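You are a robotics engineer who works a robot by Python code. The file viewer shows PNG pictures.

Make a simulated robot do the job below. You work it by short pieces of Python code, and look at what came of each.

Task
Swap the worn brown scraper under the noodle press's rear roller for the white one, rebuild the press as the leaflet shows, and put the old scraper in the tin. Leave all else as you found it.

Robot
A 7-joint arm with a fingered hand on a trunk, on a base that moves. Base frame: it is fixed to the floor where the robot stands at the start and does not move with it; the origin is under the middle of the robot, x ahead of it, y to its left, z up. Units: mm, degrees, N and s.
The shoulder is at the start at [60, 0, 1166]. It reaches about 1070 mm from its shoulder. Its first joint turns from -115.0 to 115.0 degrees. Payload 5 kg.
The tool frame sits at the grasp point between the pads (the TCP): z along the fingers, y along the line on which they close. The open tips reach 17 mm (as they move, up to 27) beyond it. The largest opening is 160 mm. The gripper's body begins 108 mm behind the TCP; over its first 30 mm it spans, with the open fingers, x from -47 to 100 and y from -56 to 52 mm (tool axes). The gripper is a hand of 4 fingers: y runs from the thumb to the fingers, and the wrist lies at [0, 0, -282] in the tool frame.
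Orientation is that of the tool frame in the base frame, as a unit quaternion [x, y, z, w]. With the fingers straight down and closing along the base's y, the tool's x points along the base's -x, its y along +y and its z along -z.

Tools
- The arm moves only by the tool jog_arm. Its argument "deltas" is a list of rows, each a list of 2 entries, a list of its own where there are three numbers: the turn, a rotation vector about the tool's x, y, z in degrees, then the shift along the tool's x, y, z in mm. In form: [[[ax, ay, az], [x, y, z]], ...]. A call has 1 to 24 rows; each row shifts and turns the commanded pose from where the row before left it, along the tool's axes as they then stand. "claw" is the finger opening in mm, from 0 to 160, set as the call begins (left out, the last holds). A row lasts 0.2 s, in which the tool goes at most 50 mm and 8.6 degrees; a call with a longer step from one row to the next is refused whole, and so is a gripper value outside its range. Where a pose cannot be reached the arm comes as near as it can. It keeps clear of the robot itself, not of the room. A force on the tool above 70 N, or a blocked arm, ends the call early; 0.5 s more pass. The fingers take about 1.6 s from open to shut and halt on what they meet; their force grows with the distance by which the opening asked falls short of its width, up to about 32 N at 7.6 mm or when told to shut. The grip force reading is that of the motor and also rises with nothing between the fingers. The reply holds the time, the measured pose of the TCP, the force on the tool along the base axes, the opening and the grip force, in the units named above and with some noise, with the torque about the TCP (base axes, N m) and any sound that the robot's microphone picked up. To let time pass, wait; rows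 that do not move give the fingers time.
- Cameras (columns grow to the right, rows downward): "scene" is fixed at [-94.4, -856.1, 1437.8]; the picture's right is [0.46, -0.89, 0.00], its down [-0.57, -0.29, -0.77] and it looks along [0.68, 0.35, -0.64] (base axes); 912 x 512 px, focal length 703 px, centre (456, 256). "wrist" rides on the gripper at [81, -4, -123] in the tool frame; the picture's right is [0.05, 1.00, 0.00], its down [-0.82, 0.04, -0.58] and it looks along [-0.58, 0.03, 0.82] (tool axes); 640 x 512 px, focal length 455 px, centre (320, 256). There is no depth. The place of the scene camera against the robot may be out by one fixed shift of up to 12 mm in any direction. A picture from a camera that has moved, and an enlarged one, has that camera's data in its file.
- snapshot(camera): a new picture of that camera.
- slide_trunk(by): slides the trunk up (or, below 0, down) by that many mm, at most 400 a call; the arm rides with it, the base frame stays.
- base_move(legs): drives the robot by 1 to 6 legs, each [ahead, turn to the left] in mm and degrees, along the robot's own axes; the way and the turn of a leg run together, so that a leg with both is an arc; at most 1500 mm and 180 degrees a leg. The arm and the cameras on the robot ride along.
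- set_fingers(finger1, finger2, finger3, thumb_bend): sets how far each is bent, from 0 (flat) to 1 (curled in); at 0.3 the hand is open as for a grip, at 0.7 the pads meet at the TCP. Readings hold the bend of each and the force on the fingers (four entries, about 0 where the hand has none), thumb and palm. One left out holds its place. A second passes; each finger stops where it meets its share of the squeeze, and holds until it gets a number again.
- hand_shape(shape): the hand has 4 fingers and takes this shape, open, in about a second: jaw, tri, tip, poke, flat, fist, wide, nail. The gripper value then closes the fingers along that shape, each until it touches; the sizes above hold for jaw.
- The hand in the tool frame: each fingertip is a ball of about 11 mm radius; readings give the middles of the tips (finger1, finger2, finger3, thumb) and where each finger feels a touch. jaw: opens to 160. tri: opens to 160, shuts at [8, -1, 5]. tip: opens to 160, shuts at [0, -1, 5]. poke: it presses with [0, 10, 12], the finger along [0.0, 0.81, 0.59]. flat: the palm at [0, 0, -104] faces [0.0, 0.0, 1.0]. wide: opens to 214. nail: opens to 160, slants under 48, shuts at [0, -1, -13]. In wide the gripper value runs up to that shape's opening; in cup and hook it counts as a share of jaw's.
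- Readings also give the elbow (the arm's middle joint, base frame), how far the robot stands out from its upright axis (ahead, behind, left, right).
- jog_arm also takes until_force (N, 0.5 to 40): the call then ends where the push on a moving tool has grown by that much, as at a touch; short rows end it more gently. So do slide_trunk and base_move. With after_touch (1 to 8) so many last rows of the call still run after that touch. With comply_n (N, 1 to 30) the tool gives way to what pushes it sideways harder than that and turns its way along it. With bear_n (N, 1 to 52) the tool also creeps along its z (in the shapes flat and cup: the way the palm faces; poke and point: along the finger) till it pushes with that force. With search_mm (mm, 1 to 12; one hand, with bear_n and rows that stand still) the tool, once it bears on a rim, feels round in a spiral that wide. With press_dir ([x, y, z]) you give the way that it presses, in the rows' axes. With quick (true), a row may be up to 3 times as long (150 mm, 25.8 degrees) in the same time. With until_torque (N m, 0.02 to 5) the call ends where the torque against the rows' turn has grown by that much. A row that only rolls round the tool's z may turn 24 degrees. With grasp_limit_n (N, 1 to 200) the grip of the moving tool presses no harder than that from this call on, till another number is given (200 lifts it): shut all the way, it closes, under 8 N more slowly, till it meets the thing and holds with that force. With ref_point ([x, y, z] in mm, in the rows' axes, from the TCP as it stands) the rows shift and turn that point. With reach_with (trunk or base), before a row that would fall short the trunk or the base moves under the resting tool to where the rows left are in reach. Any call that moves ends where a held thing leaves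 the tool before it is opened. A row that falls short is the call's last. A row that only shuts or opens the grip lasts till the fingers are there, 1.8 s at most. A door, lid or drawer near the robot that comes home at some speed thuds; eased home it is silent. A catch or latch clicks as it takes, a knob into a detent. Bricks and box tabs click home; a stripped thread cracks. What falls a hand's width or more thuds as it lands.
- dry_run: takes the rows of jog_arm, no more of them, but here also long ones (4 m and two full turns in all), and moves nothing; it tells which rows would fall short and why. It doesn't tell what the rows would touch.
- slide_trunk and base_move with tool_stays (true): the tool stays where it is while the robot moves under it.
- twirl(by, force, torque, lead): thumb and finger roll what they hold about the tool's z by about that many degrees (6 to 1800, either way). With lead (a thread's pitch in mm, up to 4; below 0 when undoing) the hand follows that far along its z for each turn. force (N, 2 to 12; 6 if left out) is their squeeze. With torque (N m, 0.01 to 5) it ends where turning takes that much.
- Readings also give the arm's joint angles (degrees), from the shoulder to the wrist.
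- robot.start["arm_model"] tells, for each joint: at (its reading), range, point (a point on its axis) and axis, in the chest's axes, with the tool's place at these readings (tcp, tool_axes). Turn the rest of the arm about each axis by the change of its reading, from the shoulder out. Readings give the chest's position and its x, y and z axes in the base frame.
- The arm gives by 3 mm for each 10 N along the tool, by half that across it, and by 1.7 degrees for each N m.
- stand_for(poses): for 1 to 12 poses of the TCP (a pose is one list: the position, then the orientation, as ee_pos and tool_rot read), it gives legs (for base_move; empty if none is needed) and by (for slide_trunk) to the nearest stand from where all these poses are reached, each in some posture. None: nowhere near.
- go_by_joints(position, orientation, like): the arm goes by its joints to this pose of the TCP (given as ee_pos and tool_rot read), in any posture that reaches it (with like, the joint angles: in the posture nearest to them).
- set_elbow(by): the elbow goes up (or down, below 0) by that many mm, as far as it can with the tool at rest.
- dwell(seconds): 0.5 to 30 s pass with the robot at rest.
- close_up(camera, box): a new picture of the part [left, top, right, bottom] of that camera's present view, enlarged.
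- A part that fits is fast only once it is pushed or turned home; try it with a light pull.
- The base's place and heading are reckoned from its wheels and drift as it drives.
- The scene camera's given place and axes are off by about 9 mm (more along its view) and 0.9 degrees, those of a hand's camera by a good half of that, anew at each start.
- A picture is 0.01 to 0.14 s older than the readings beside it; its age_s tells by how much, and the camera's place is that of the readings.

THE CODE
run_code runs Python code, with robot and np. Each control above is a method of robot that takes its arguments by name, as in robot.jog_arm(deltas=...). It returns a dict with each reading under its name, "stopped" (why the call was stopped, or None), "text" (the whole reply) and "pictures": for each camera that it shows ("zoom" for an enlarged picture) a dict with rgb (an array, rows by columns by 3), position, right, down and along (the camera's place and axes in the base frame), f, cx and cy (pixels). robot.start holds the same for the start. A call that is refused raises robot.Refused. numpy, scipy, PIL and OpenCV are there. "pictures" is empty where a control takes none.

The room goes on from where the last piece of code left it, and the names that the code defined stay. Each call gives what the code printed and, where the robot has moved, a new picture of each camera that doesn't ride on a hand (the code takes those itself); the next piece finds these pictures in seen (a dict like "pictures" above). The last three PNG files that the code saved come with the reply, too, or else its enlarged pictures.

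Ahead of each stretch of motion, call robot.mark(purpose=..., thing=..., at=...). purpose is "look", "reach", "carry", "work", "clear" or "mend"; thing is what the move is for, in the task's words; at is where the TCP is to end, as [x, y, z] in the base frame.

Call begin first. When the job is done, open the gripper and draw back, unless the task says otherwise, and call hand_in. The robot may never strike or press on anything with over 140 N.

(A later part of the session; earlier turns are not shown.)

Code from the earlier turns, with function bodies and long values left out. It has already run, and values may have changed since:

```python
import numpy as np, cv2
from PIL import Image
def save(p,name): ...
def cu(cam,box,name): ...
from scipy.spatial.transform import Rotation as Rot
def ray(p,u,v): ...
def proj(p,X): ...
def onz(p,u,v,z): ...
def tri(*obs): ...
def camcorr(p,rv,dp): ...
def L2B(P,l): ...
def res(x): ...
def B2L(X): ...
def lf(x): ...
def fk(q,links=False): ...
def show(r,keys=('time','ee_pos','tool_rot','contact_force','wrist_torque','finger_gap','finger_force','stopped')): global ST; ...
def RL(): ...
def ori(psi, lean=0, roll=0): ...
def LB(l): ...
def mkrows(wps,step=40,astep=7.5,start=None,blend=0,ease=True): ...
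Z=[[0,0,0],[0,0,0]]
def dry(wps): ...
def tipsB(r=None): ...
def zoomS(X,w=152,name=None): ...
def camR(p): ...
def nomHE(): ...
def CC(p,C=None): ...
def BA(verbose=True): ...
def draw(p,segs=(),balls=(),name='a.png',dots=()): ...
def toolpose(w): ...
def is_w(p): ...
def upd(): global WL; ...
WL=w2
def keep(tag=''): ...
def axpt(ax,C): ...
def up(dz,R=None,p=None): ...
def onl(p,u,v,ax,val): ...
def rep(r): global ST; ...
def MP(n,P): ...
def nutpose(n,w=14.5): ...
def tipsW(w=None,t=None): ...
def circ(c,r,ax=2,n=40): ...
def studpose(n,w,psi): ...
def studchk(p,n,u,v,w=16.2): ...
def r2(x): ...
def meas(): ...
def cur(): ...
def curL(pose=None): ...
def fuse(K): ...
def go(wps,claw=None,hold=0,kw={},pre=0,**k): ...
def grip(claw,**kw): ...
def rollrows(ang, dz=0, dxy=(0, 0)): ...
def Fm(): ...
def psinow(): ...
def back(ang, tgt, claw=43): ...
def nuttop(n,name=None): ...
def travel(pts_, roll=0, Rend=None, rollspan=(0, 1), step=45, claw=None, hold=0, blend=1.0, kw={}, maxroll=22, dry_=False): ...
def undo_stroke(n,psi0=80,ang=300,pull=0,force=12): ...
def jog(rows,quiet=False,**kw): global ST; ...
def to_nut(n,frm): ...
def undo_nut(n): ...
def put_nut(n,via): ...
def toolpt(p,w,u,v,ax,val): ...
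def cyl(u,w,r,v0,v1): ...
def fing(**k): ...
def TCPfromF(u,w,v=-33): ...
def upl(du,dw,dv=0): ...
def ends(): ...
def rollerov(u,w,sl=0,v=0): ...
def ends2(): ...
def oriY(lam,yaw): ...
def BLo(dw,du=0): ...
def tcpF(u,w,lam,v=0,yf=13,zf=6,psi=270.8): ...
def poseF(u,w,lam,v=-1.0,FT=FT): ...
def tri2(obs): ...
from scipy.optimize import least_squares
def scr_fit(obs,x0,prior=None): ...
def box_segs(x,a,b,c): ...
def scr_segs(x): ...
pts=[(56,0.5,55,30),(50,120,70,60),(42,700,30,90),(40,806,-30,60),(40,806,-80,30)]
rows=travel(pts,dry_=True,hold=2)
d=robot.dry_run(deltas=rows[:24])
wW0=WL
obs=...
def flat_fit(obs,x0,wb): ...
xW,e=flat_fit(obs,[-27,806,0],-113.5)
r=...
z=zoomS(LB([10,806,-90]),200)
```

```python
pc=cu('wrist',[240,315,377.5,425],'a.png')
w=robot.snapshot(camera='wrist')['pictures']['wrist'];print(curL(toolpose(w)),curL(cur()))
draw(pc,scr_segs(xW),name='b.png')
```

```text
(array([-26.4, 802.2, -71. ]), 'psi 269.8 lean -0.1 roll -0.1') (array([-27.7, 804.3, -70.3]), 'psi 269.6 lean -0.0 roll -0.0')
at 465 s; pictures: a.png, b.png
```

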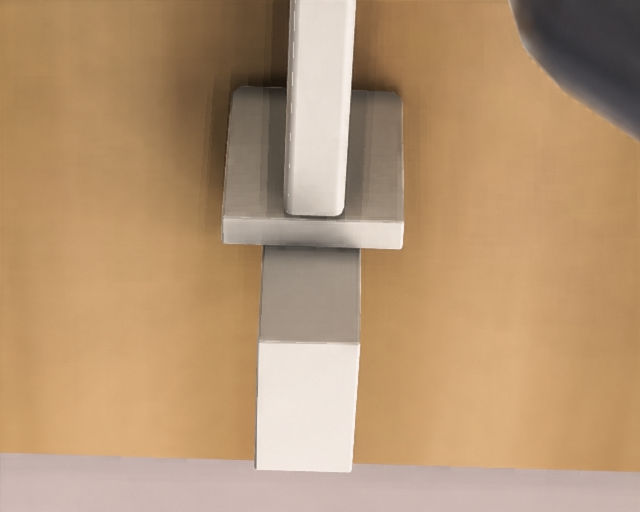

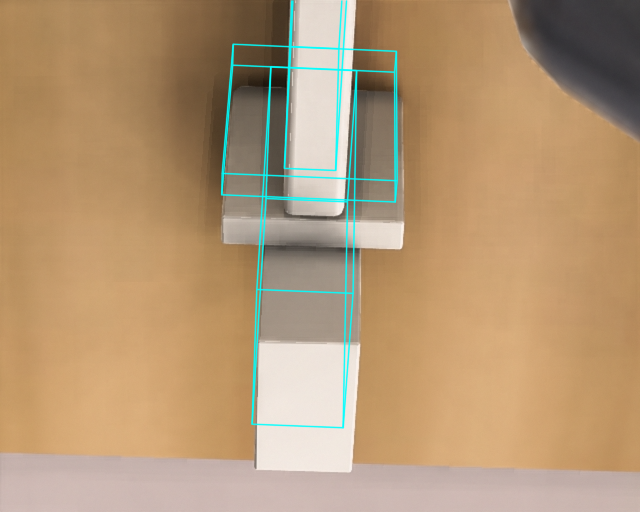

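```python
obsw=[(pc,(-4.7,-80,29.5),(259,340)),(pc,(4.7,-80,29.5),(359,343)),(pc,(4.7,-100,29.5),(352,472)),(pc,(-4.7,-100,29.5),(256,469)),(pc,(-8.8,-77,18),(223,216)),(pc,(8.8,-77,18),(404,221)),(pc,(8.8,-80,18),(403,249)),(pc,(-8.8,-80,18),(222,243))]
y,e=flat_fit(obsw,[-27,800,0],-113.5);print(y.round(1),e)
a_=onl(w,325,0,2,-96.5);b_=onl(w,308,355,2,-96.5);print(a_,b_)
yaw=-np.degrees(np.arctan2(a_[0]-b_[0],a_[1]-b_[1]));print('yaw',yaw)
uc=np.interp(y[1],[b_[1],a_[1]],[b_[0],a_[0]]);print(uc)
draw(w,scr_segs(np.array([uc,y[1],-113.5,0,0,yaw])),name='a.png')
```

```text
[ -28.1  798.2 -113.5    0.     0.     0.3] 0.6497152441619456
[-27.34 867.75 -96.5 ] [-27.56 725.56 -96.5 ]
yaw -0.09044078047604792
-27.445295731377858
at 465 s; pictures: a.png
```

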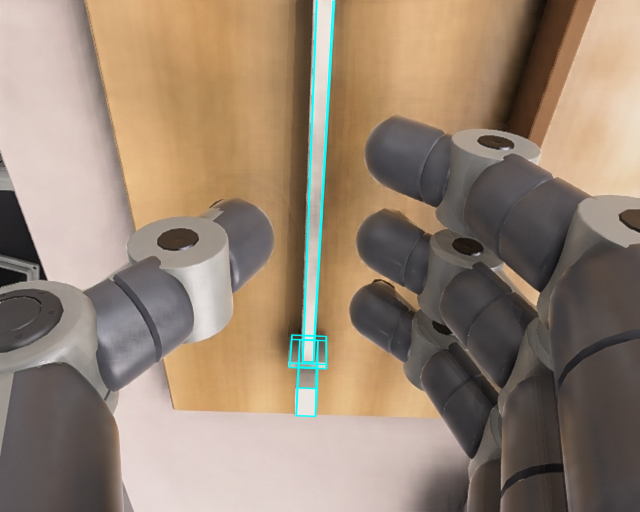

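```python
fuse(0.6)
pG=(LB([-28.2,798.5,-95.2]),ori(270.3))
r=go([(LB([-28.2,798.5,-85]),ori(270.3),9),pG+(5,)],ease=False,hold=1)
r=grip(0,grasp_limit_n=14)
print(r['fingertips'],r.get('touch'))
wWg=keep('white gripped');pWg=meas()
save(WL,'a.png');pc=cu('wrist',[240,360,377.5,470],'b.png')
```

```text
t 466.5 [-29.6 798.1 -94.2] psi 270.3 lean 0.0 roll -0.0 F [ 0.1 -0.9  0.5] T [-0.02  0.01  0.02] gap 27.8 gf 0.0 ff [0.0, 0.0, 0.1, 0.0, 0.0, 0.0] q [-65, 67, 8, 64, -25, 58, 42] []
t 467.4 [-29.6 798.1 -93.8] psi 270.3 lean -0.0 roll 0.0 Fm [ 0.1 -0.4  0.6] T [-0.02 -0.03  0.  ] gap 5.4 gf 0.1 ff [0.3, 0.2, 0.0, 0.1, 0.5, 0.0] q [-65, 67, 8, 64, -25, 58, 42] ['touch: [-, [0.0, 9.7, 18.2], -, [2.1, -19.0, 18.4]]']
[[30.4, 12.7, 7.8], [0.2, 14.1, 6.7], [-29.6, 13.4, 7.2], [0.4, -17.6, 3.9]] [None, [0.0, 9.7, 18.2], None, [2.1, -19.0, 18.4]]
at 467 s; pictures: scene, a.png, b.png
```

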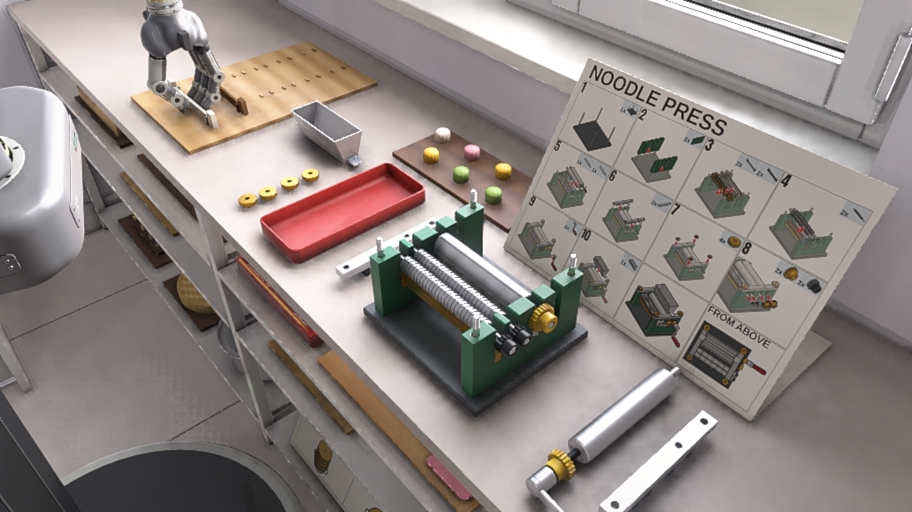

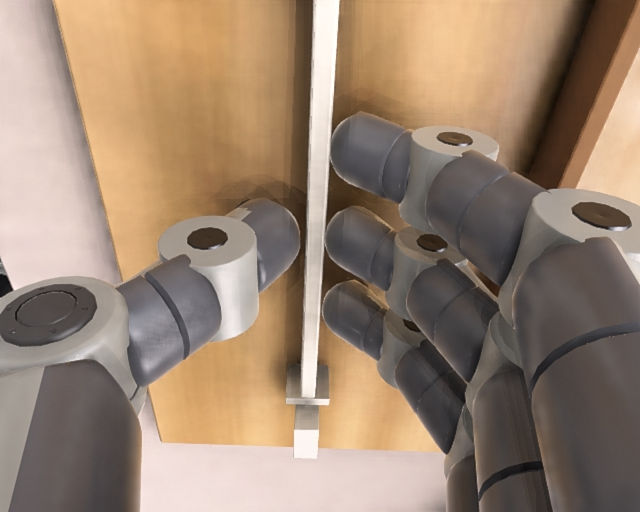

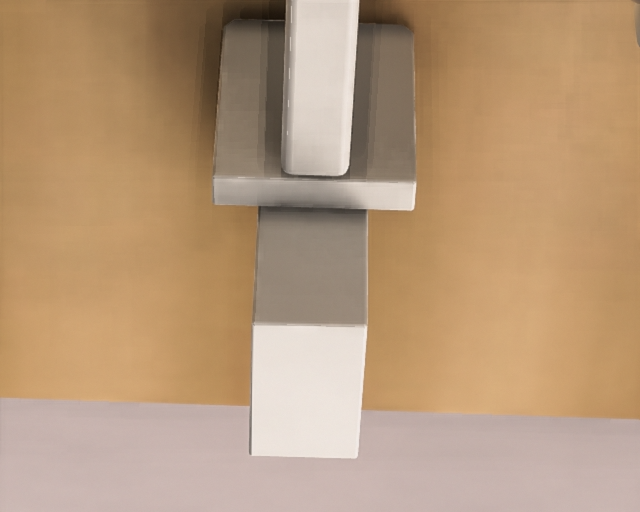

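```python
r=jog([Z,Z],claw=0,grasp_limit_n=14)
print(r['fingertips'],r.get('touch'))
wWg=keep('white gripped');pWg=meas()
save(WL,'a.png');pc=cu('wrist',[240,360,377.5,470],'b.png')
```

```text
t 468.3 [-29.7 798.1 -94.1] psi 270.3 lean 0.0 roll -0.0 Fm [0.2 0.2 0.6] T [ 0.01  0.01 -0.02] gap 2.2 gf 14.1 ff [4.0, 4.9, 3.6, 0.1, 12.6, 0.1] q [-65, 67, 8, 64, -25, 58, 42] ['touch: [[30.1, 1.1, 6.0], [-0.1, 0.3, 6.4], [-30.9, 1.5, 6.3], [0.0, -4.7, 4.2]]']
[[30.3, 9.0, 6.1], [0.1, 9.9, 6.3], [-30.5, 11.3, 5.8], [-0.1, -14.1, 4.4]] [[30.1, 1.1, 6.0], [-0.1, 0.3, 6.4], [-30.9, 1.5, 6.3], [0.0, -4.7, 4.2]]
at 468 s; pictures: scene, a.png, b.png
```

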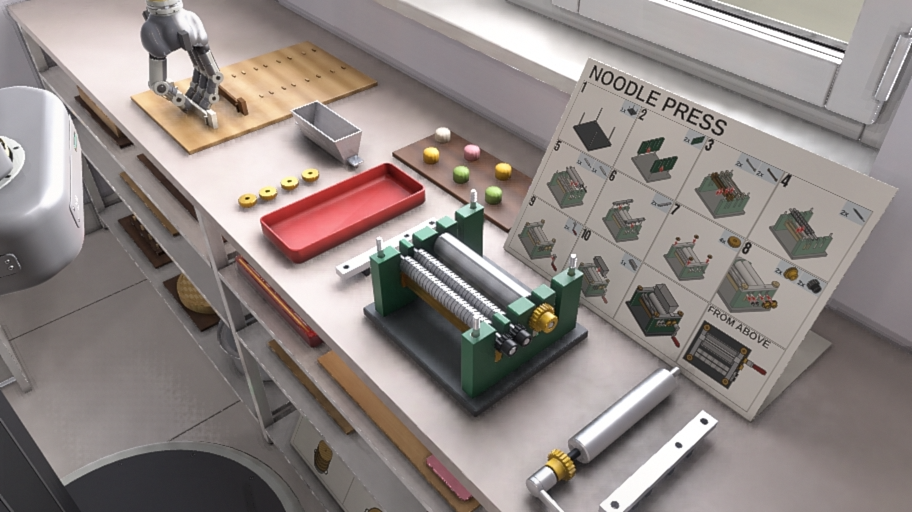

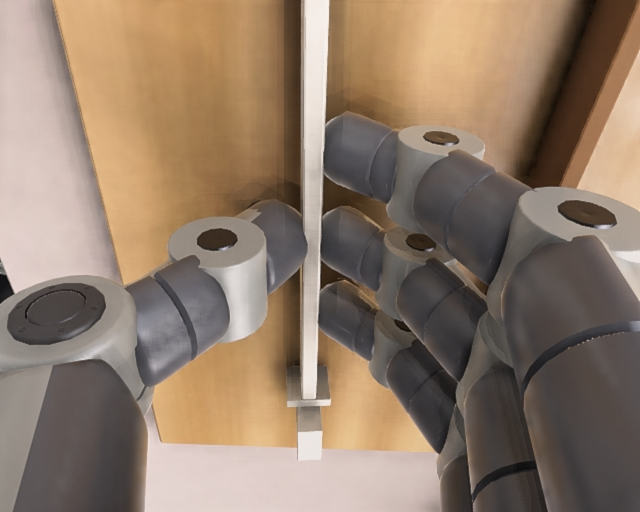

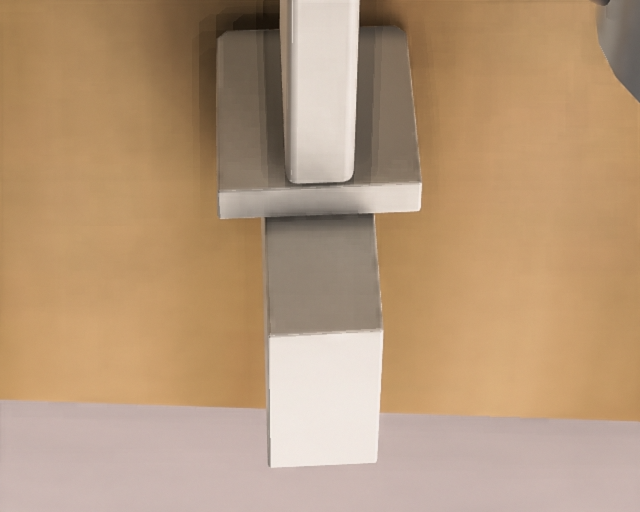

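```python
robot.mark(purpose='carry',thing='white scraper',at=LB([48,0,-3]).round(1).tolist())
pts=[(-28,798,-55,20),(-15,700,30,60),(45,130,62,90),(48,0,58,55),(48,0,18,22)]
r=travel(pts,hold=3,Rend=ori(269,-3),kw=dict(quick=True))
print(r['fingertips'],r.get('touch'))
w=WL;save(w,'a.png');pc=cu('wrist',[225,290,387.5,420],'b.png');zs=zoomS(LB([47,0,5]),230,'c.png')
```

```text
t 472.3 [50.   1.7 15.2] psi 269.0 lean -3.0 roll 0.2 Fm [ 0.4 -0.3 -0.6] T [ 0.01 -0.03  0.01] gap 2.1 gf 13.4 ff [3.9, 4.1, 3.6, 0.1, 11.8, 0.0] q [14, 38, 6, 103, -14, 42, -34] ['touch: [[30.0, 0.6, 6.7], [0.7, 2.2, 5.7], [-31.1, 2.9, 4.8], [-0.5, -4.6, 4.1]]']
[[30.3, 9.0, 6.1], [0.1, 9.9, 6.3], [-29.9, 9.8, 6.6], [0.1, -14.5, 2.7]] [[30.0, 0.6, 6.7], [0.7, 2.2, 5.7], [-31.1, 2.9, 4.8], [-0.5, -4.6, 4.1]]
at 472 s; pictures: scene, a.png, b.png, c.png
```

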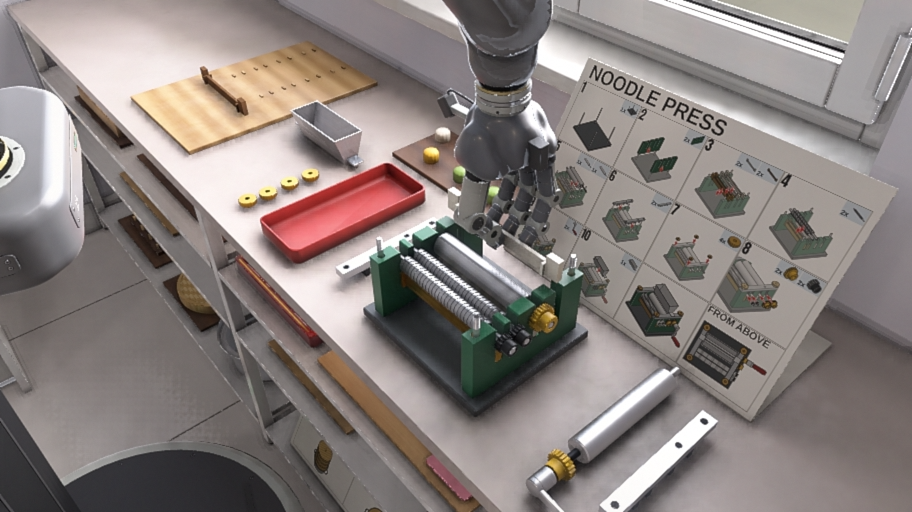

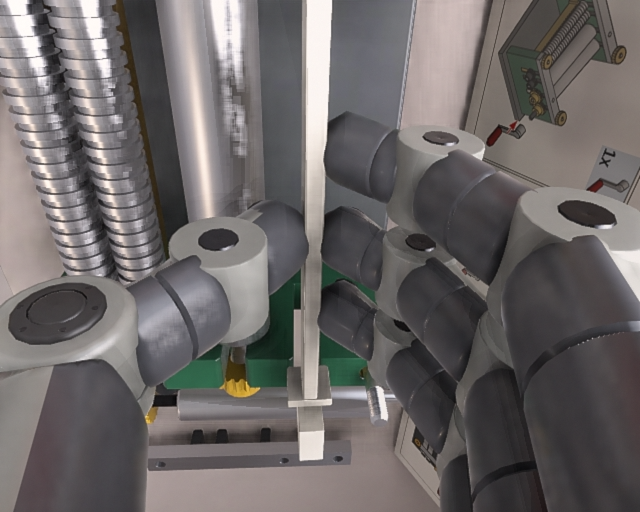

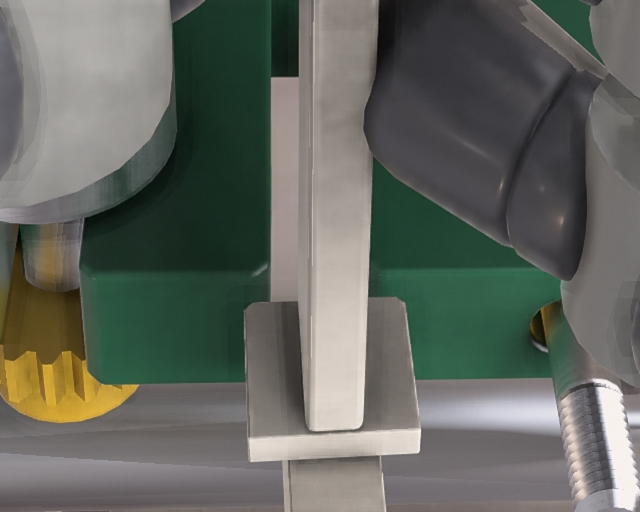

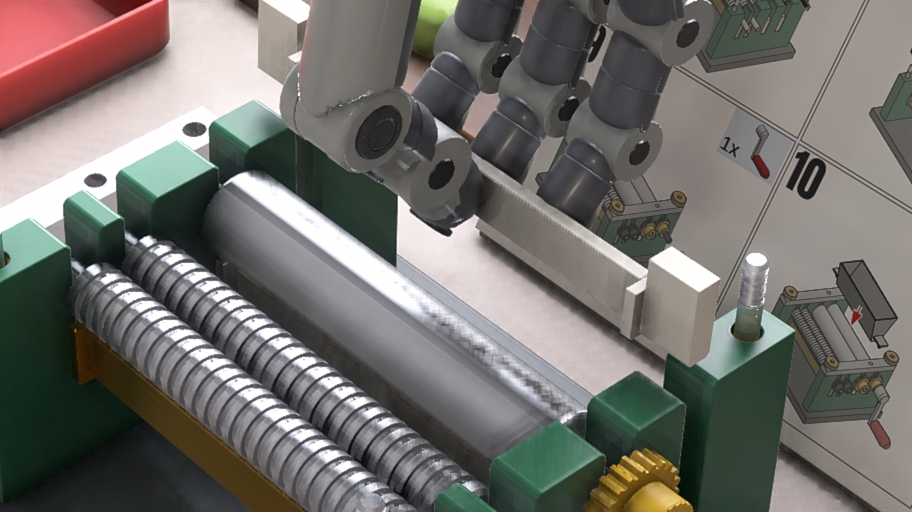

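```python
zR=zoomS(LB([47,-75,0]),110,'a.png');zL=zoomS(LB([44,85,3]),110,'b.png');pc2=cu('wrist',[240,360,377.5,470],'c.png')
```

```text
at 472 s; pictures: a.png, b.png, c.png
```

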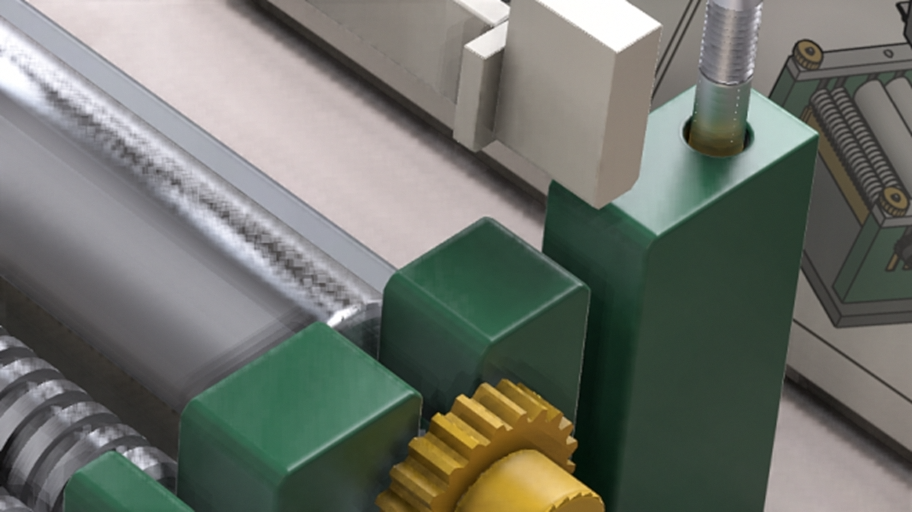

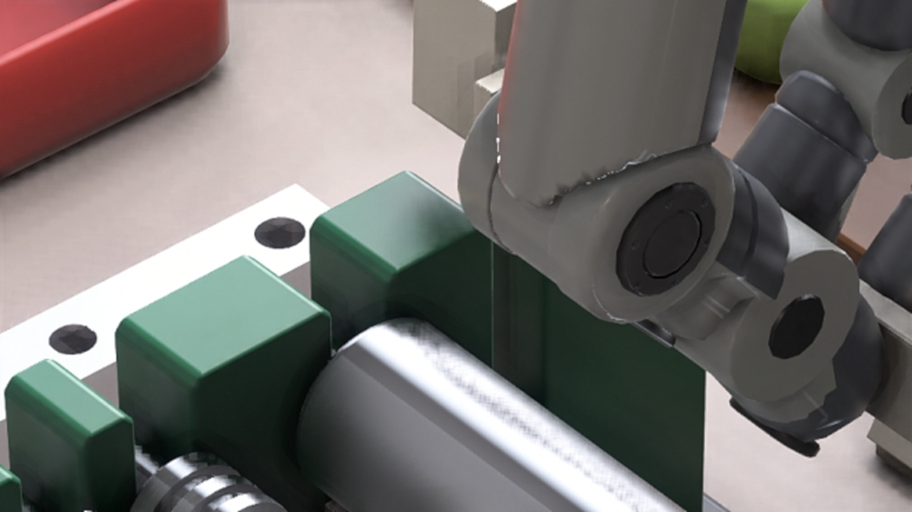

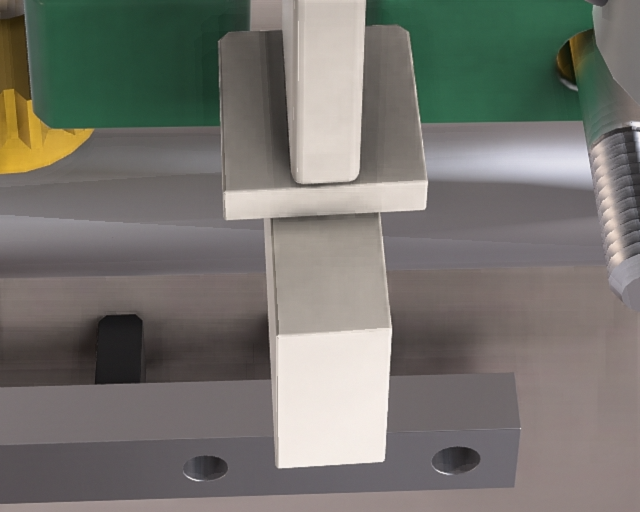

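```python
tb,wf=4.75,8.75
obs=[(zR,(-tb,-100,29.5),(616,55)),(zR,(tb,-100,29.5),(662,25)),(zR,(-tb,-100,0),(598,210)),(zR,(-wf,-77,18),(464,46)),(zR,(-wf,-79.7,18),(483,58)),(zR,(-wf,-77,0.7),(453,138)),(zR,(-wf,-79.7,0.7),(474,153)),
(zL,(-tb,100,0.7),(413,103)),(zL,(-tb,79.7,29.5),(497,11)),
(pc2,(-tb,-79.7,29.5),(274,335)),(pc2,(tb,-79.7,29.5),(391,327)),(pc2,(tb,-100,29.5),(384,462)),(pc2,(-tb,-100,29.5),(277,468)),(pc2,(-wf,-77,18),(223,191)),(pc2,(wf,-77,18),(427,180)),(pc2,(wf,-79.7,18),(426,209)),(pc2,(-wf,-79.7,18),(226,220)),(pc2,(-wf,-77,0),(219,33)),(pc2,(wf,-77,0),(409,26))]
x,mx,sd=scr_fit(obs,np.array([48,0,0,0,0,0.]));print(x.round(1),mx,sd)
Rm=Rot.from_rotvec(np.radians(x[3:]))
for b in (-90,0,90): print(b,(Rm.apply([0,b,0])+x[:3]).round(1),(Rm.apply([0,b,17])+x[:3]).round(1))
print('blade top in wrist',onl(w,317.5,0,2,x[2]+17).round(1),onl(w,310.5,396,2,x[2]+17).round(1))
print('R slot top corners',[onl(zR,a,b,2,-12).round(1) for a,b in [(586,285),(657,237),(487,217),(556,180),(817,137)]])
print('L',[onl(zL,a,b,2,-12).round(1) for a,b in [(407,171),(399,268),(315,219)]])
print('wrist plate',[onl(pc,a,b,2,-12).round(1) for a,b in [(150,273),(450,270),(150,383),(450,379)]],onl(pc,271,150,1,-80).round(1),onl(pc,271,260,1,-80).round(1),onl(pc,285,76,1,-100).round(1))
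print(curL(toolpose(pc2)) if False else curL(toolpose(w)),curL(cur()))
draw(w,scr_segs(x),name='a.png')
```

```text
[48.7  3.3 -3.4  0.   1.9  0.3] 1.755904999057171 0.7512319079293658
-90 [ 49.2 -86.7  -3.4] [ 49.8 -86.7  13.6]
0 [48.7  3.3 -3.4] [49.3  3.3 13.6]
90 [48.3 93.3 -3.3] [48.9 93.3 13.6]
blade top in wrist [49.4 69.3 13.6] [ 50.6 -72.4  13.6]
R slot top corners [array([  38.4, -100.6,  -12. ]), array([  53.5, -100.3,  -12. ]), array([ 38.2, -81.3, -12. ]), array([ 51.5, -82.3, -12. ]), array([  87.2, -101. ,  -12. ])]
L [array([ 38.9,  99.5, -12. ]), array([ 21.4,  80.6, -12. ]), array([ 19.5,  99.5, -12. ])]
wrist plate [array([ 29.7, -78.4, -12. ]), array([ 64.9, -78.5, -12. ]), array([ 28.9, -97.9, -12. ]), array([ 66. , -98.1, -12. ])] [ 43.8 -80.  -34. ] [ 43.8 -80.  -15.3] [  45.9 -100.   -70.8]
(array([51.2,  1.4, 14.7]), 'psi 269.0 lean -3.0 roll 0.2') (array([48.6,  0.5, 17.2]), 'psi 269.0 lean -3.0 roll 0.0')
at 472 s; pictures: a.png
```

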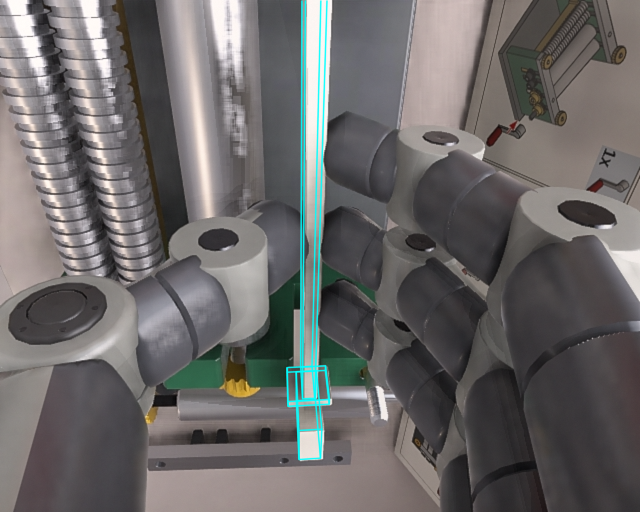

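```python
def shifted(p_,d):
    q=dict(p_);q['position']=np.array(p_['position'])+RL().apply(d);return q
def joint_fit(obs,feats,x0):
    # feats: (pic,(px,py),axis_fixed,val,{axis:target})
    def f(y):
        x=y[:6];Rm=Rot.from_rotvec(np.radians(x[3:]));o=[];wp={}
        def S(p_):
            if not is_w(p_): return p_
            if id(p_) not in wp: wp[id(p_)]=len(wp)
            k=wp[id(p_)];return shifted(p_,y[6+3*k:9+3*k])
        for p_,m,uv in obs:
            X=LB(Rm.apply(m)+x[:3]);q=CC(S(p_));o+=list((proj(q,X)-np.array(uv))*np.linalg.norm(X-q['position'])/q['f'])
        for p_,uv,ax,val,tg in feats:
            X=onl(S(p_),uv[0],uv[1],ax,val);o+=[2*(X[a]-t) for a,t in tg.items()]
        return np.r_[o,0.05*y[6:]]
    n=len({id(o[0]) for o in obs+feats if is_w(o[0])})
    s=least_squares(f,np.r_[x0,np.zeros(3*n)]);return s.x,np.abs(s.fun).max(),s.fun.std()
feats=[(pc2,(130,127),2,-12.5,{1:-100.3}),(pc2,(480,123),2,-12.5,{1:-100.3}),(pc2,(250,15),1,-80.3,{0:40.6})]
print(onl(pc2,250,15,1,-80.3),onl(pc2,130,127,2,-12.5),onl(pc2,567,60,2,-12))
y,mx,sd=joint_fit(obs,feats[:2]+[(pc2,(252,20),2,-14,{0:40.6})],x);print(y.round(1),mx,sd)
x2=y[:6];Rm=Rot.from_rotvec(np.radians(x2[3:]))
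for b in (-90,0,90): print(b,(Rm.apply([0,b,0])+x2[:3]).round(1),(Rm.apply([0,b,17])+x2[:3]).round(1))
```

```text
[ 43.75 -80.3  -11.12] [ 31.22 -98.61 -12.5 ] [ 76.28 -88.67 -12.  ]
[47.   2.4 -2.5 -0.1  1.8 -0.2 -3.2 -3.1 -1.2] 0.7864124105093656 0.30905286579542485
-90 [ 46.6 -87.6  -2.4] [ 47.2 -87.6  14.6]
0 [47.   2.4 -2.5] [47.5  2.4 14.5]
90 [47.4 92.4 -2.6] [47.9 92.4 14.4]
at 472 s; pictures: none, as the robot has not moved
```

```python
def relmove(d,rv=(0,0,0),about=None,start=None):
    # shift d (local) and small turn rv (local, deg) about a local point given relative to the TCP
    p,R=start or cur();Q=RL()*Rot.from_rotvec(np.radians(rv))*RL().inv();a=RL().apply(about if about is not None else [0,0,0])
    return (p+a-Q.apply(a)+RL().apply(d),Q*R)
p1=relmove([-0.8,-2.8,-5.5],(0,-1.6,0.1),[-2,0,-18])
r=go([p1],step=3.5,ease=False)
r=go([relmove([0,0,-14.5])],step=2.5,ease=False,hold=1,kw=dict(until_force=2.0))
print(r['fingertips'],r.get('touch'))
w=WL;pc2=cu('wrist',[240,360,377.5,470],'a.png');zR=zoomS(LB([47,-80,-5]),110,'b.png');zL=zoomS(LB([44,85,-2]),110,'c.png')
```

```text
t 473.2 [47.3 -2.1 10.6] psi 269.0 lean -4.7 roll 0.3 F [-0.2 -0.3 -0.5] T [0. 0. 0.] gap 2.1 gf 13.5 ff [3.8, 4.1, 3.8, 0.0, 11.8, 0.0] q [16, 38, 6, 104, -13, 39, -34] ['touch: [[30.1, 1.7, 5.6], [0.3, 2.6, 6.1], [-31.2, 3.1, 4.9], [0.0, -2.9, 3.8]]']
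t 474.6 [47.6 -2.2  3.9] psi 269.0 lean -4.6 roll 0.2 F [-0.5 -0.1  0.5] T [-0.08  0.02  0.02] gap 2.1 gf 13.8 ff [4.1, 4.0, 4.5, 0.0, 12.4, 0.1] q [15, 39, 6, 104, -13, 38, -34] ['touch: [[29.8, 1.2, 5.9], [-0.2, 2.4, 5.5], [-29.8, 2.0, 5.3], [0.2, -3.7, 3.8]]', "stopped in row 5: the force on the tool changed by as much as was asked; the commanded pose now lies on the row's line, as far along as the tool got"]
[[30.3, 9.0, 6.1], [0.1, 9.9, 6.3], [-29.9, 9.8, 6.6], [0.1, -14.5, 2.7]] [[29.8, 1.2, 5.9], [-0.2, 2.4, 5.5], [-29.8, 2.0, 5.3], [0.2, -3.7, 3.8]]
at 475 s; pictures: scene, a.png, b.png, c.png
```

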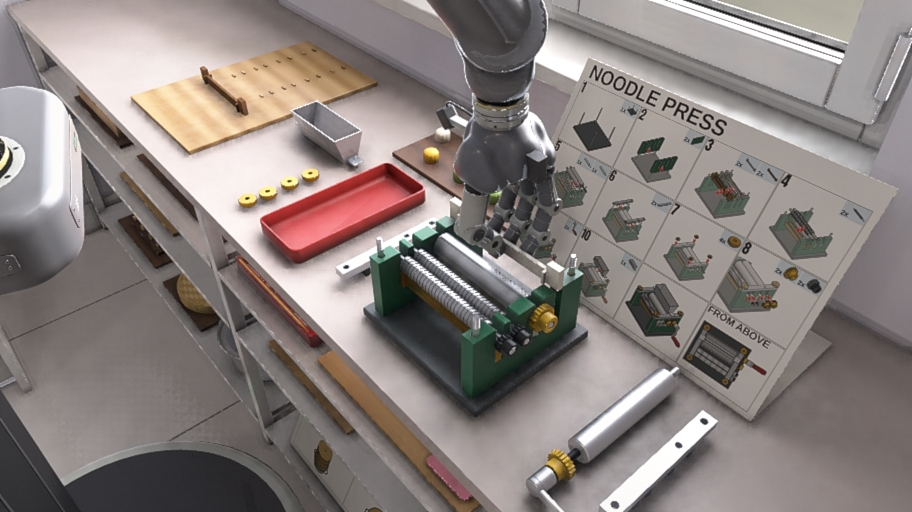

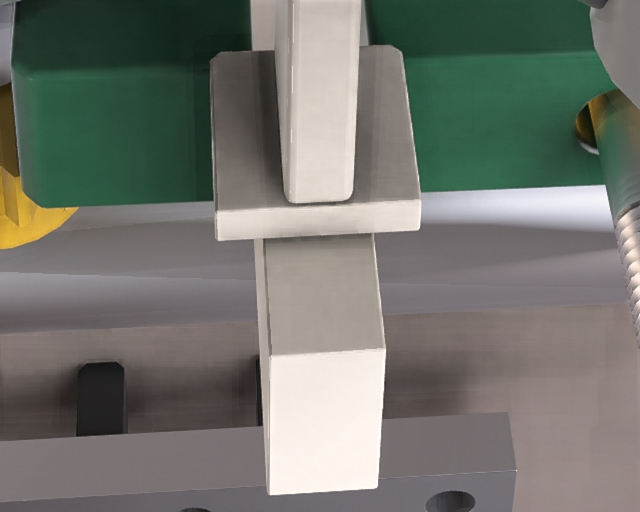

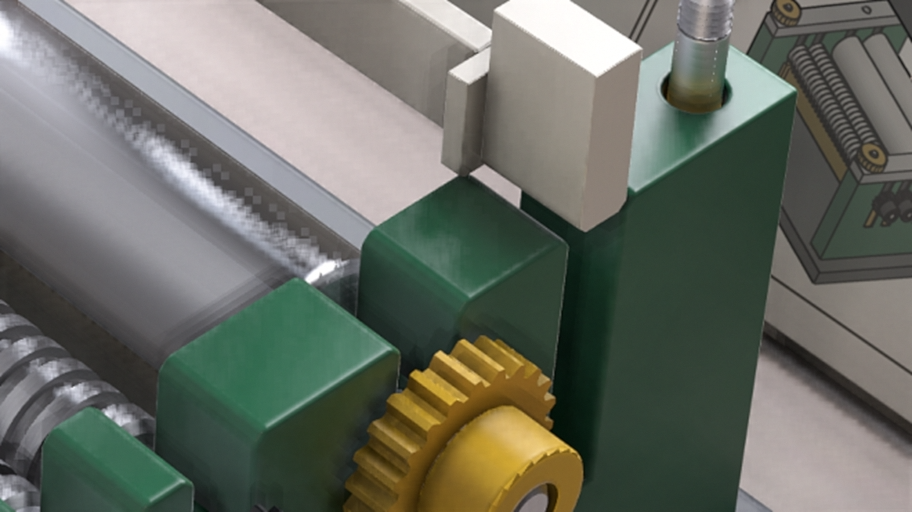

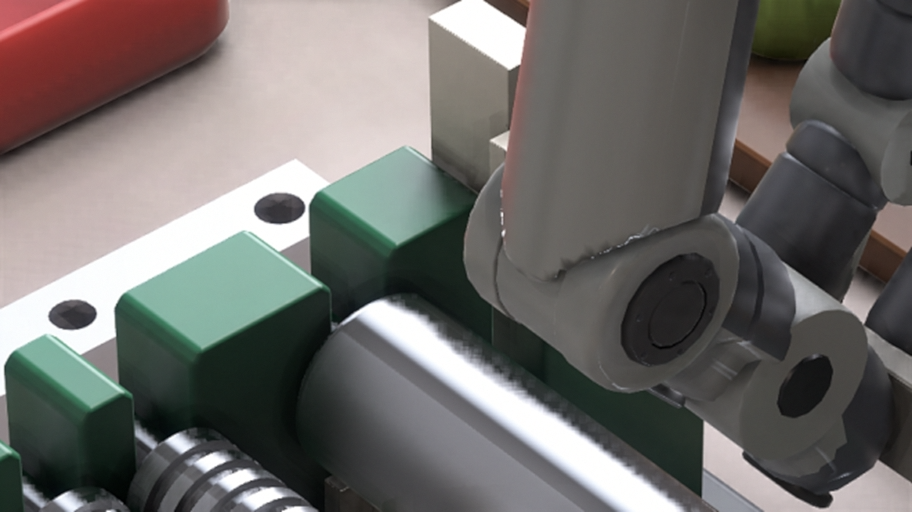

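```python
r=go([relmove([0,1.7,0.0])],step=1,ease=False,hold=1,kw=dict(until_force=2.5))
r=go([relmove([0,0,-8])],step=2,ease=False,hold=1,kw=dict(until_force=2.0))
print(r['fingertips'],r.get('touch'))
w=WL;pc2=cu('wrist',[240,360,377.5,470],'a.png');zR=zoomS(LB([47,-80,-5]),110,'b.png');zL=zoomS(LB([44,85,-2]),110,'c.png')
```

```text
t 475.4 [47.5 -1.5  3.3] psi 269.0 lean -4.7 roll 0.2 F [-0.2 -0.4  0.3] T [-0.07  0.03 -0.01] gap 2.1 gf 13.8 ff [4.3, 3.9, 4.3, 0.0, 12.5, 0.0] q [15, 39, 6, 104, -13, 38, -34] ['touch: [[30.0, 0.3, 6.4], [-0.2, 1.5, 6.2], [-30.0, 2.2, 5.1], [-0.6, -4.2, 3.9]]']
t 476.7 [48.8 -0.8  0.4] psi 269.0 lean -4.7 roll 0.1 F [-0.2  0.8  0.8] T [-0.1   0.    0.03] gap 2.1 gf 13.8 ff [4.1, 4.0, 4.5, 0.0, 12.5, 0.0] q [15, 39, 6, 104, -13, 38, -34] ['touch: [[29.9, 1.8, 5.6], [0.4, 2.6, 6.4], [-29.6, 2.2, 5.2], [0.1, -4.2, 5.0]]', "stopped in row 4: the force on the tool changed by as much as was asked; the commanded pose now lies on the row's line, as far along as the tool got"]
[[30.2, 9.2, 7.4], [0.1, 9.9, 6.3], [-30.0, 9.8, 5.3], [0.1, -14.5, 2.7]] [[29.9, 1.8, 5.6], [0.4, 2.6, 6.4], [-29.6, 2.2, 5.2], [0.1, -4.2, 5.0]]
at 477 s; pictures: scene, a.png, b.png, c.png
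```

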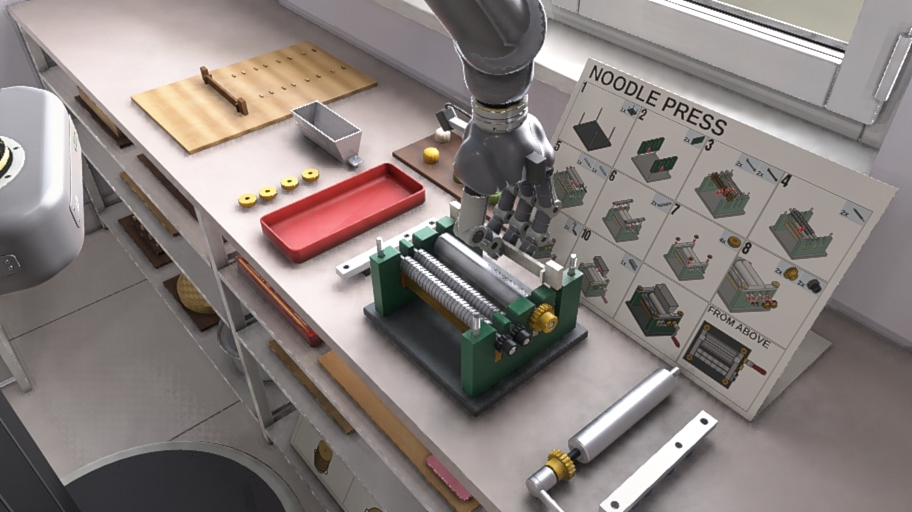

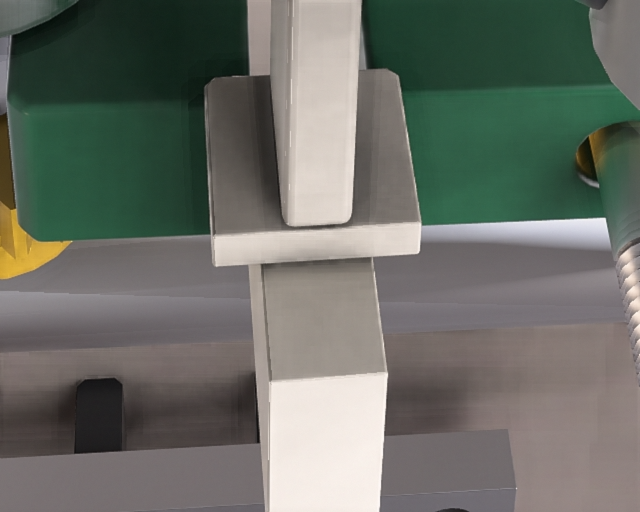

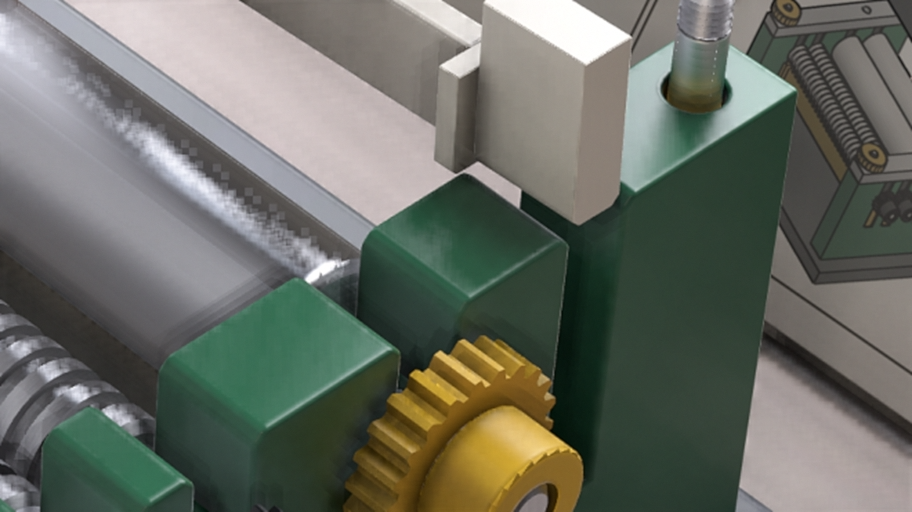

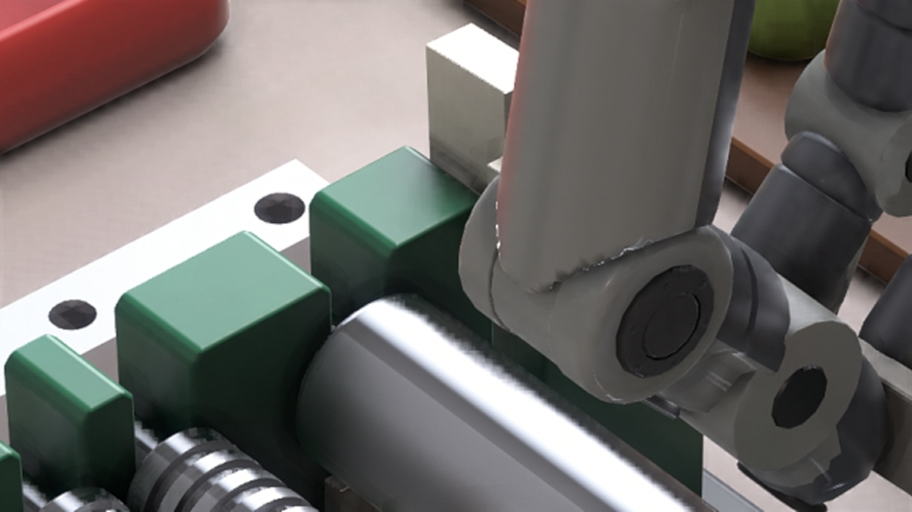

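```python
r=go([relmove([0,0.6,2.5]),relmove([0,1.8,2.5])],step=1.5,ease=False,hold=1)
pcx=cu('wrist',[240,360,377.5,470],'c.png')
r=go([relmove([0,0,-7.5])],step=1.9,ease=False,hold=1,kw=dict(until_force=2.0))
print(r['fingertips'],r.get('touch'))
w=WL;pc2=cu('wrist',[240,360,377.5,470],'a.png');zR=zoomS(LB([47,-80,-5]),110,'b.png')
```

```text
t 477.5 [47.9  0.8  1.9] psi 268.9 lean -4.7 roll 0.2 F [-0.1 -0.   0. ] T [-0.02 -0.01 -0.03] gap 2.1 gf 14.5 ff [4.4, 4.7, 3.5, 0.0, 12.5, 0.0] q [15, 39, 6, 104, -13, 38, -34] ['touch: [[29.6, 1.3, 5.9], [-0.5, 2.4, 6.4], [-30.1, 2.1, 4.8], [-0.3, -3.7, 3.7]]']
t 479.1 [47.7  0.6 -4.2] psi 268.9 lean -4.7 roll 0.3 F [-0.4 -0.9  0.3] T [-0.01 -0.02 -0.05] gap 2.1 gf 13.7 ff [4.8, 4.8, 3.4, 0.0, 12.3, 0.0] q [15, 40, 6, 104, -13, 37, -34] ['touch: [[29.7, 1.3, 5.9], [-0.2, 2.3, 5.6], [-30.3, 1.5, 5.1], [0.5, -3.7, 3.5]]', "stopped in row 5: the force on the tool changed by as much as was asked; the commanded pose now lies on the row's line, as far along as the tool got"]
[[29.8, 9.2, 5.9], [0.0, 9.4, 6.3], [-30.5, 10.8, 6.0], [0.6, -14.2, 4.1]] [[29.7, 1.3, 5.9], [-0.2, 2.3, 5.6], [-30.3, 1.5, 5.1], [0.5, -3.7, 3.5]]
at 479 s; pictures: scene, c.png, a.png, b.png
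```

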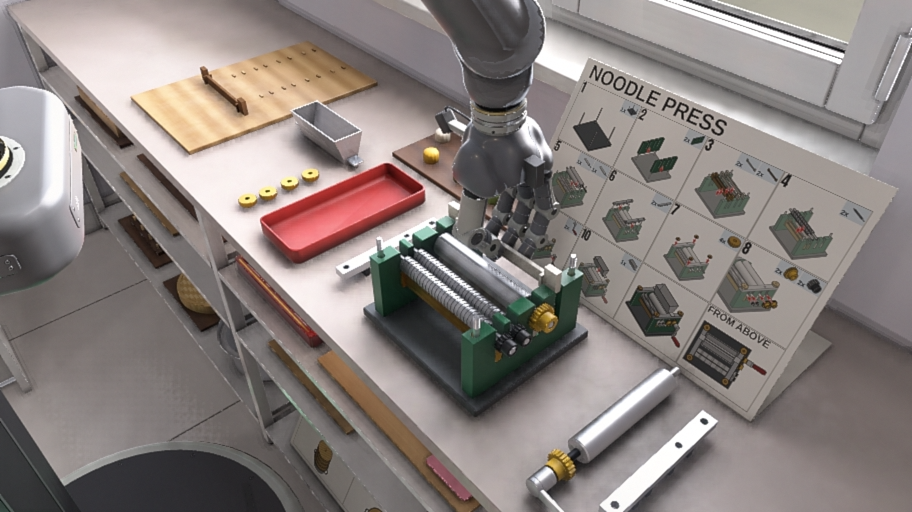

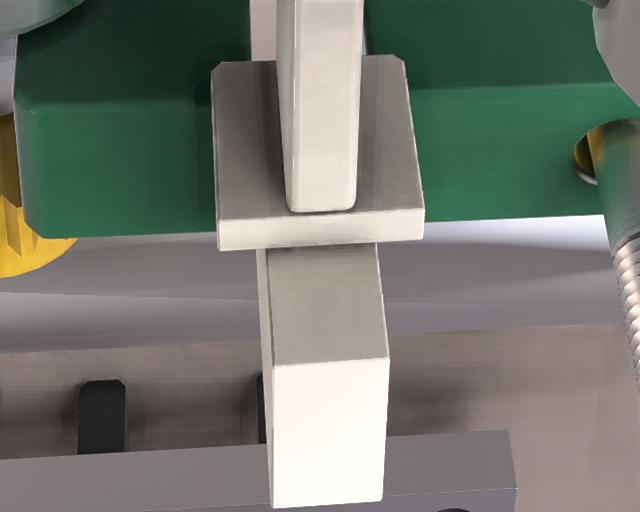

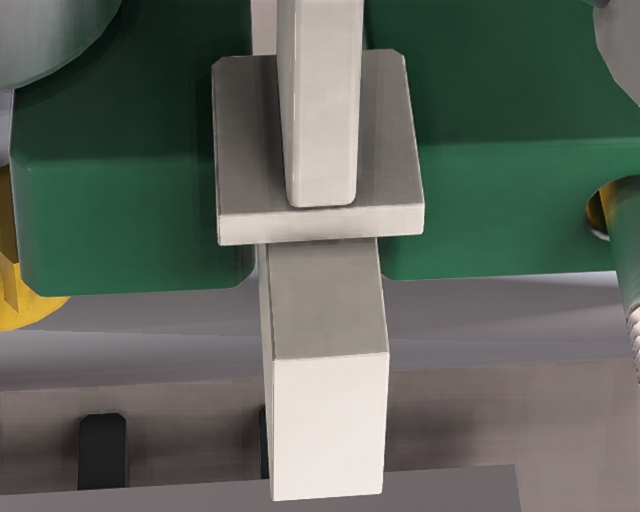

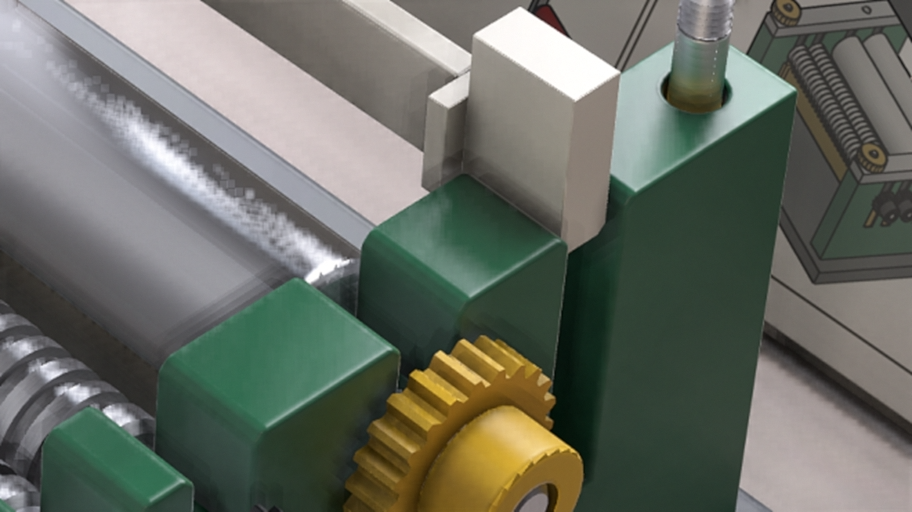

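```python
zL=zoomS(LB([44,85,-2]),110,'a.png')
print('R top',onl(zR,573,101,0,41.3).round(1),onl(zR,573,101,1,-100).round(1),onl(zR,472,38,1,-79.7).round(1))
```

```text
R top [ 41.3 -97.   10.8] [  37.6 -100.    15. ] [ 38.6 -79.7  12.8]
at 479 s; pictures: a.png
```

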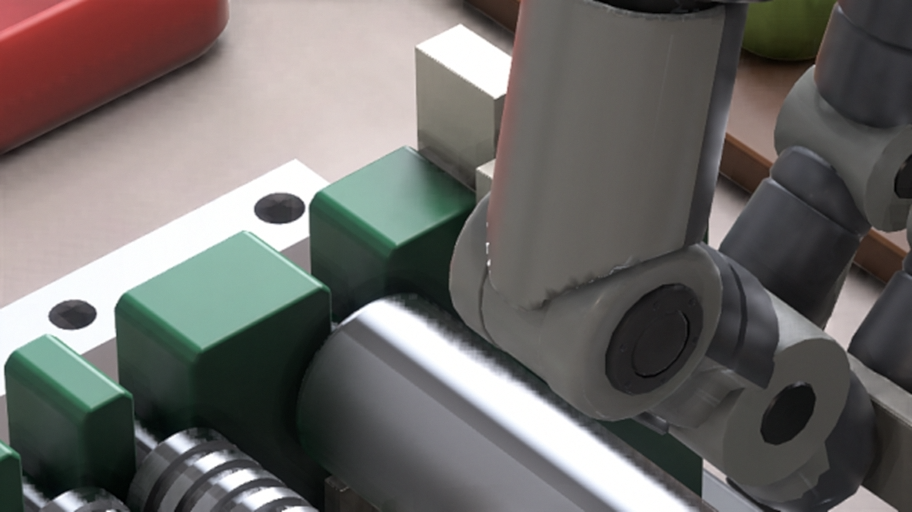

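```python
print('L top',onl(zL,415,46,0,41.5).round(1),onl(zL,415,46,1,100).round(1),onl(zL,495,98,1,79.7).round(1),onl(zL,495,98,0,41.5).round(1))
print(onl(zR,472,38,0,41.3).round(1))
```

```text
L top [ 41.5 100.1   6.6] [ 41.4 100.    6.7] [41.  79.7  7.8] [41.5 80.3  7.2]
[ 41.3 -77.4   9.7]
at 479 s; pictures: none, as the robot has not moved
```

```python
r=go([relmove([0,-0.2,-2.3],(1.2,0,0),[0,0,-12])],step=1.3,ease=False,kw=dict(until_force=3.5))
robot.mark(purpose='clear',thing='white scraper',at=LB([48,0,40]).round(1).tolist())
r=grip(14)
w=WL;save(w,'a.png');Image.fromarray(ends2().astype(np.uint8)).save('b.png')
```

```text
t 480.0 [48.4  0.8 -6.1] psi 268.7 lean -4.8 roll 1.3 F [-0.  -0.4 -0.1] T [-0.01  0.01  0.  ] gap 2.2 gf 13.4 ff [4.2, 4.6, 3.5, 0.0, 12.3, 0.0] q [16, 40, 7, 104, -12, 38, -35] ['touch: [[30.4, 1.5, 5.1], [0.2, 1.7, 5.6], [-29.9, 1.8, 4.7], [-0.6, -4.2, 4.0]]']
t 481.4 [48.4  0.6 -5.9] psi 268.8 lean -4.8 roll 1.3 Fm [ 0.3  0.  -0.1] T [0.   0.   0.03] gap 13.3 gf 0.1 ff [0.0, 0.0, 0.0, 0.1, 0.1, 0.0] q [16, 40, 7, 104, -12, 38, -35] []
at 481 s; pictures: scene, a.png, b.png
```

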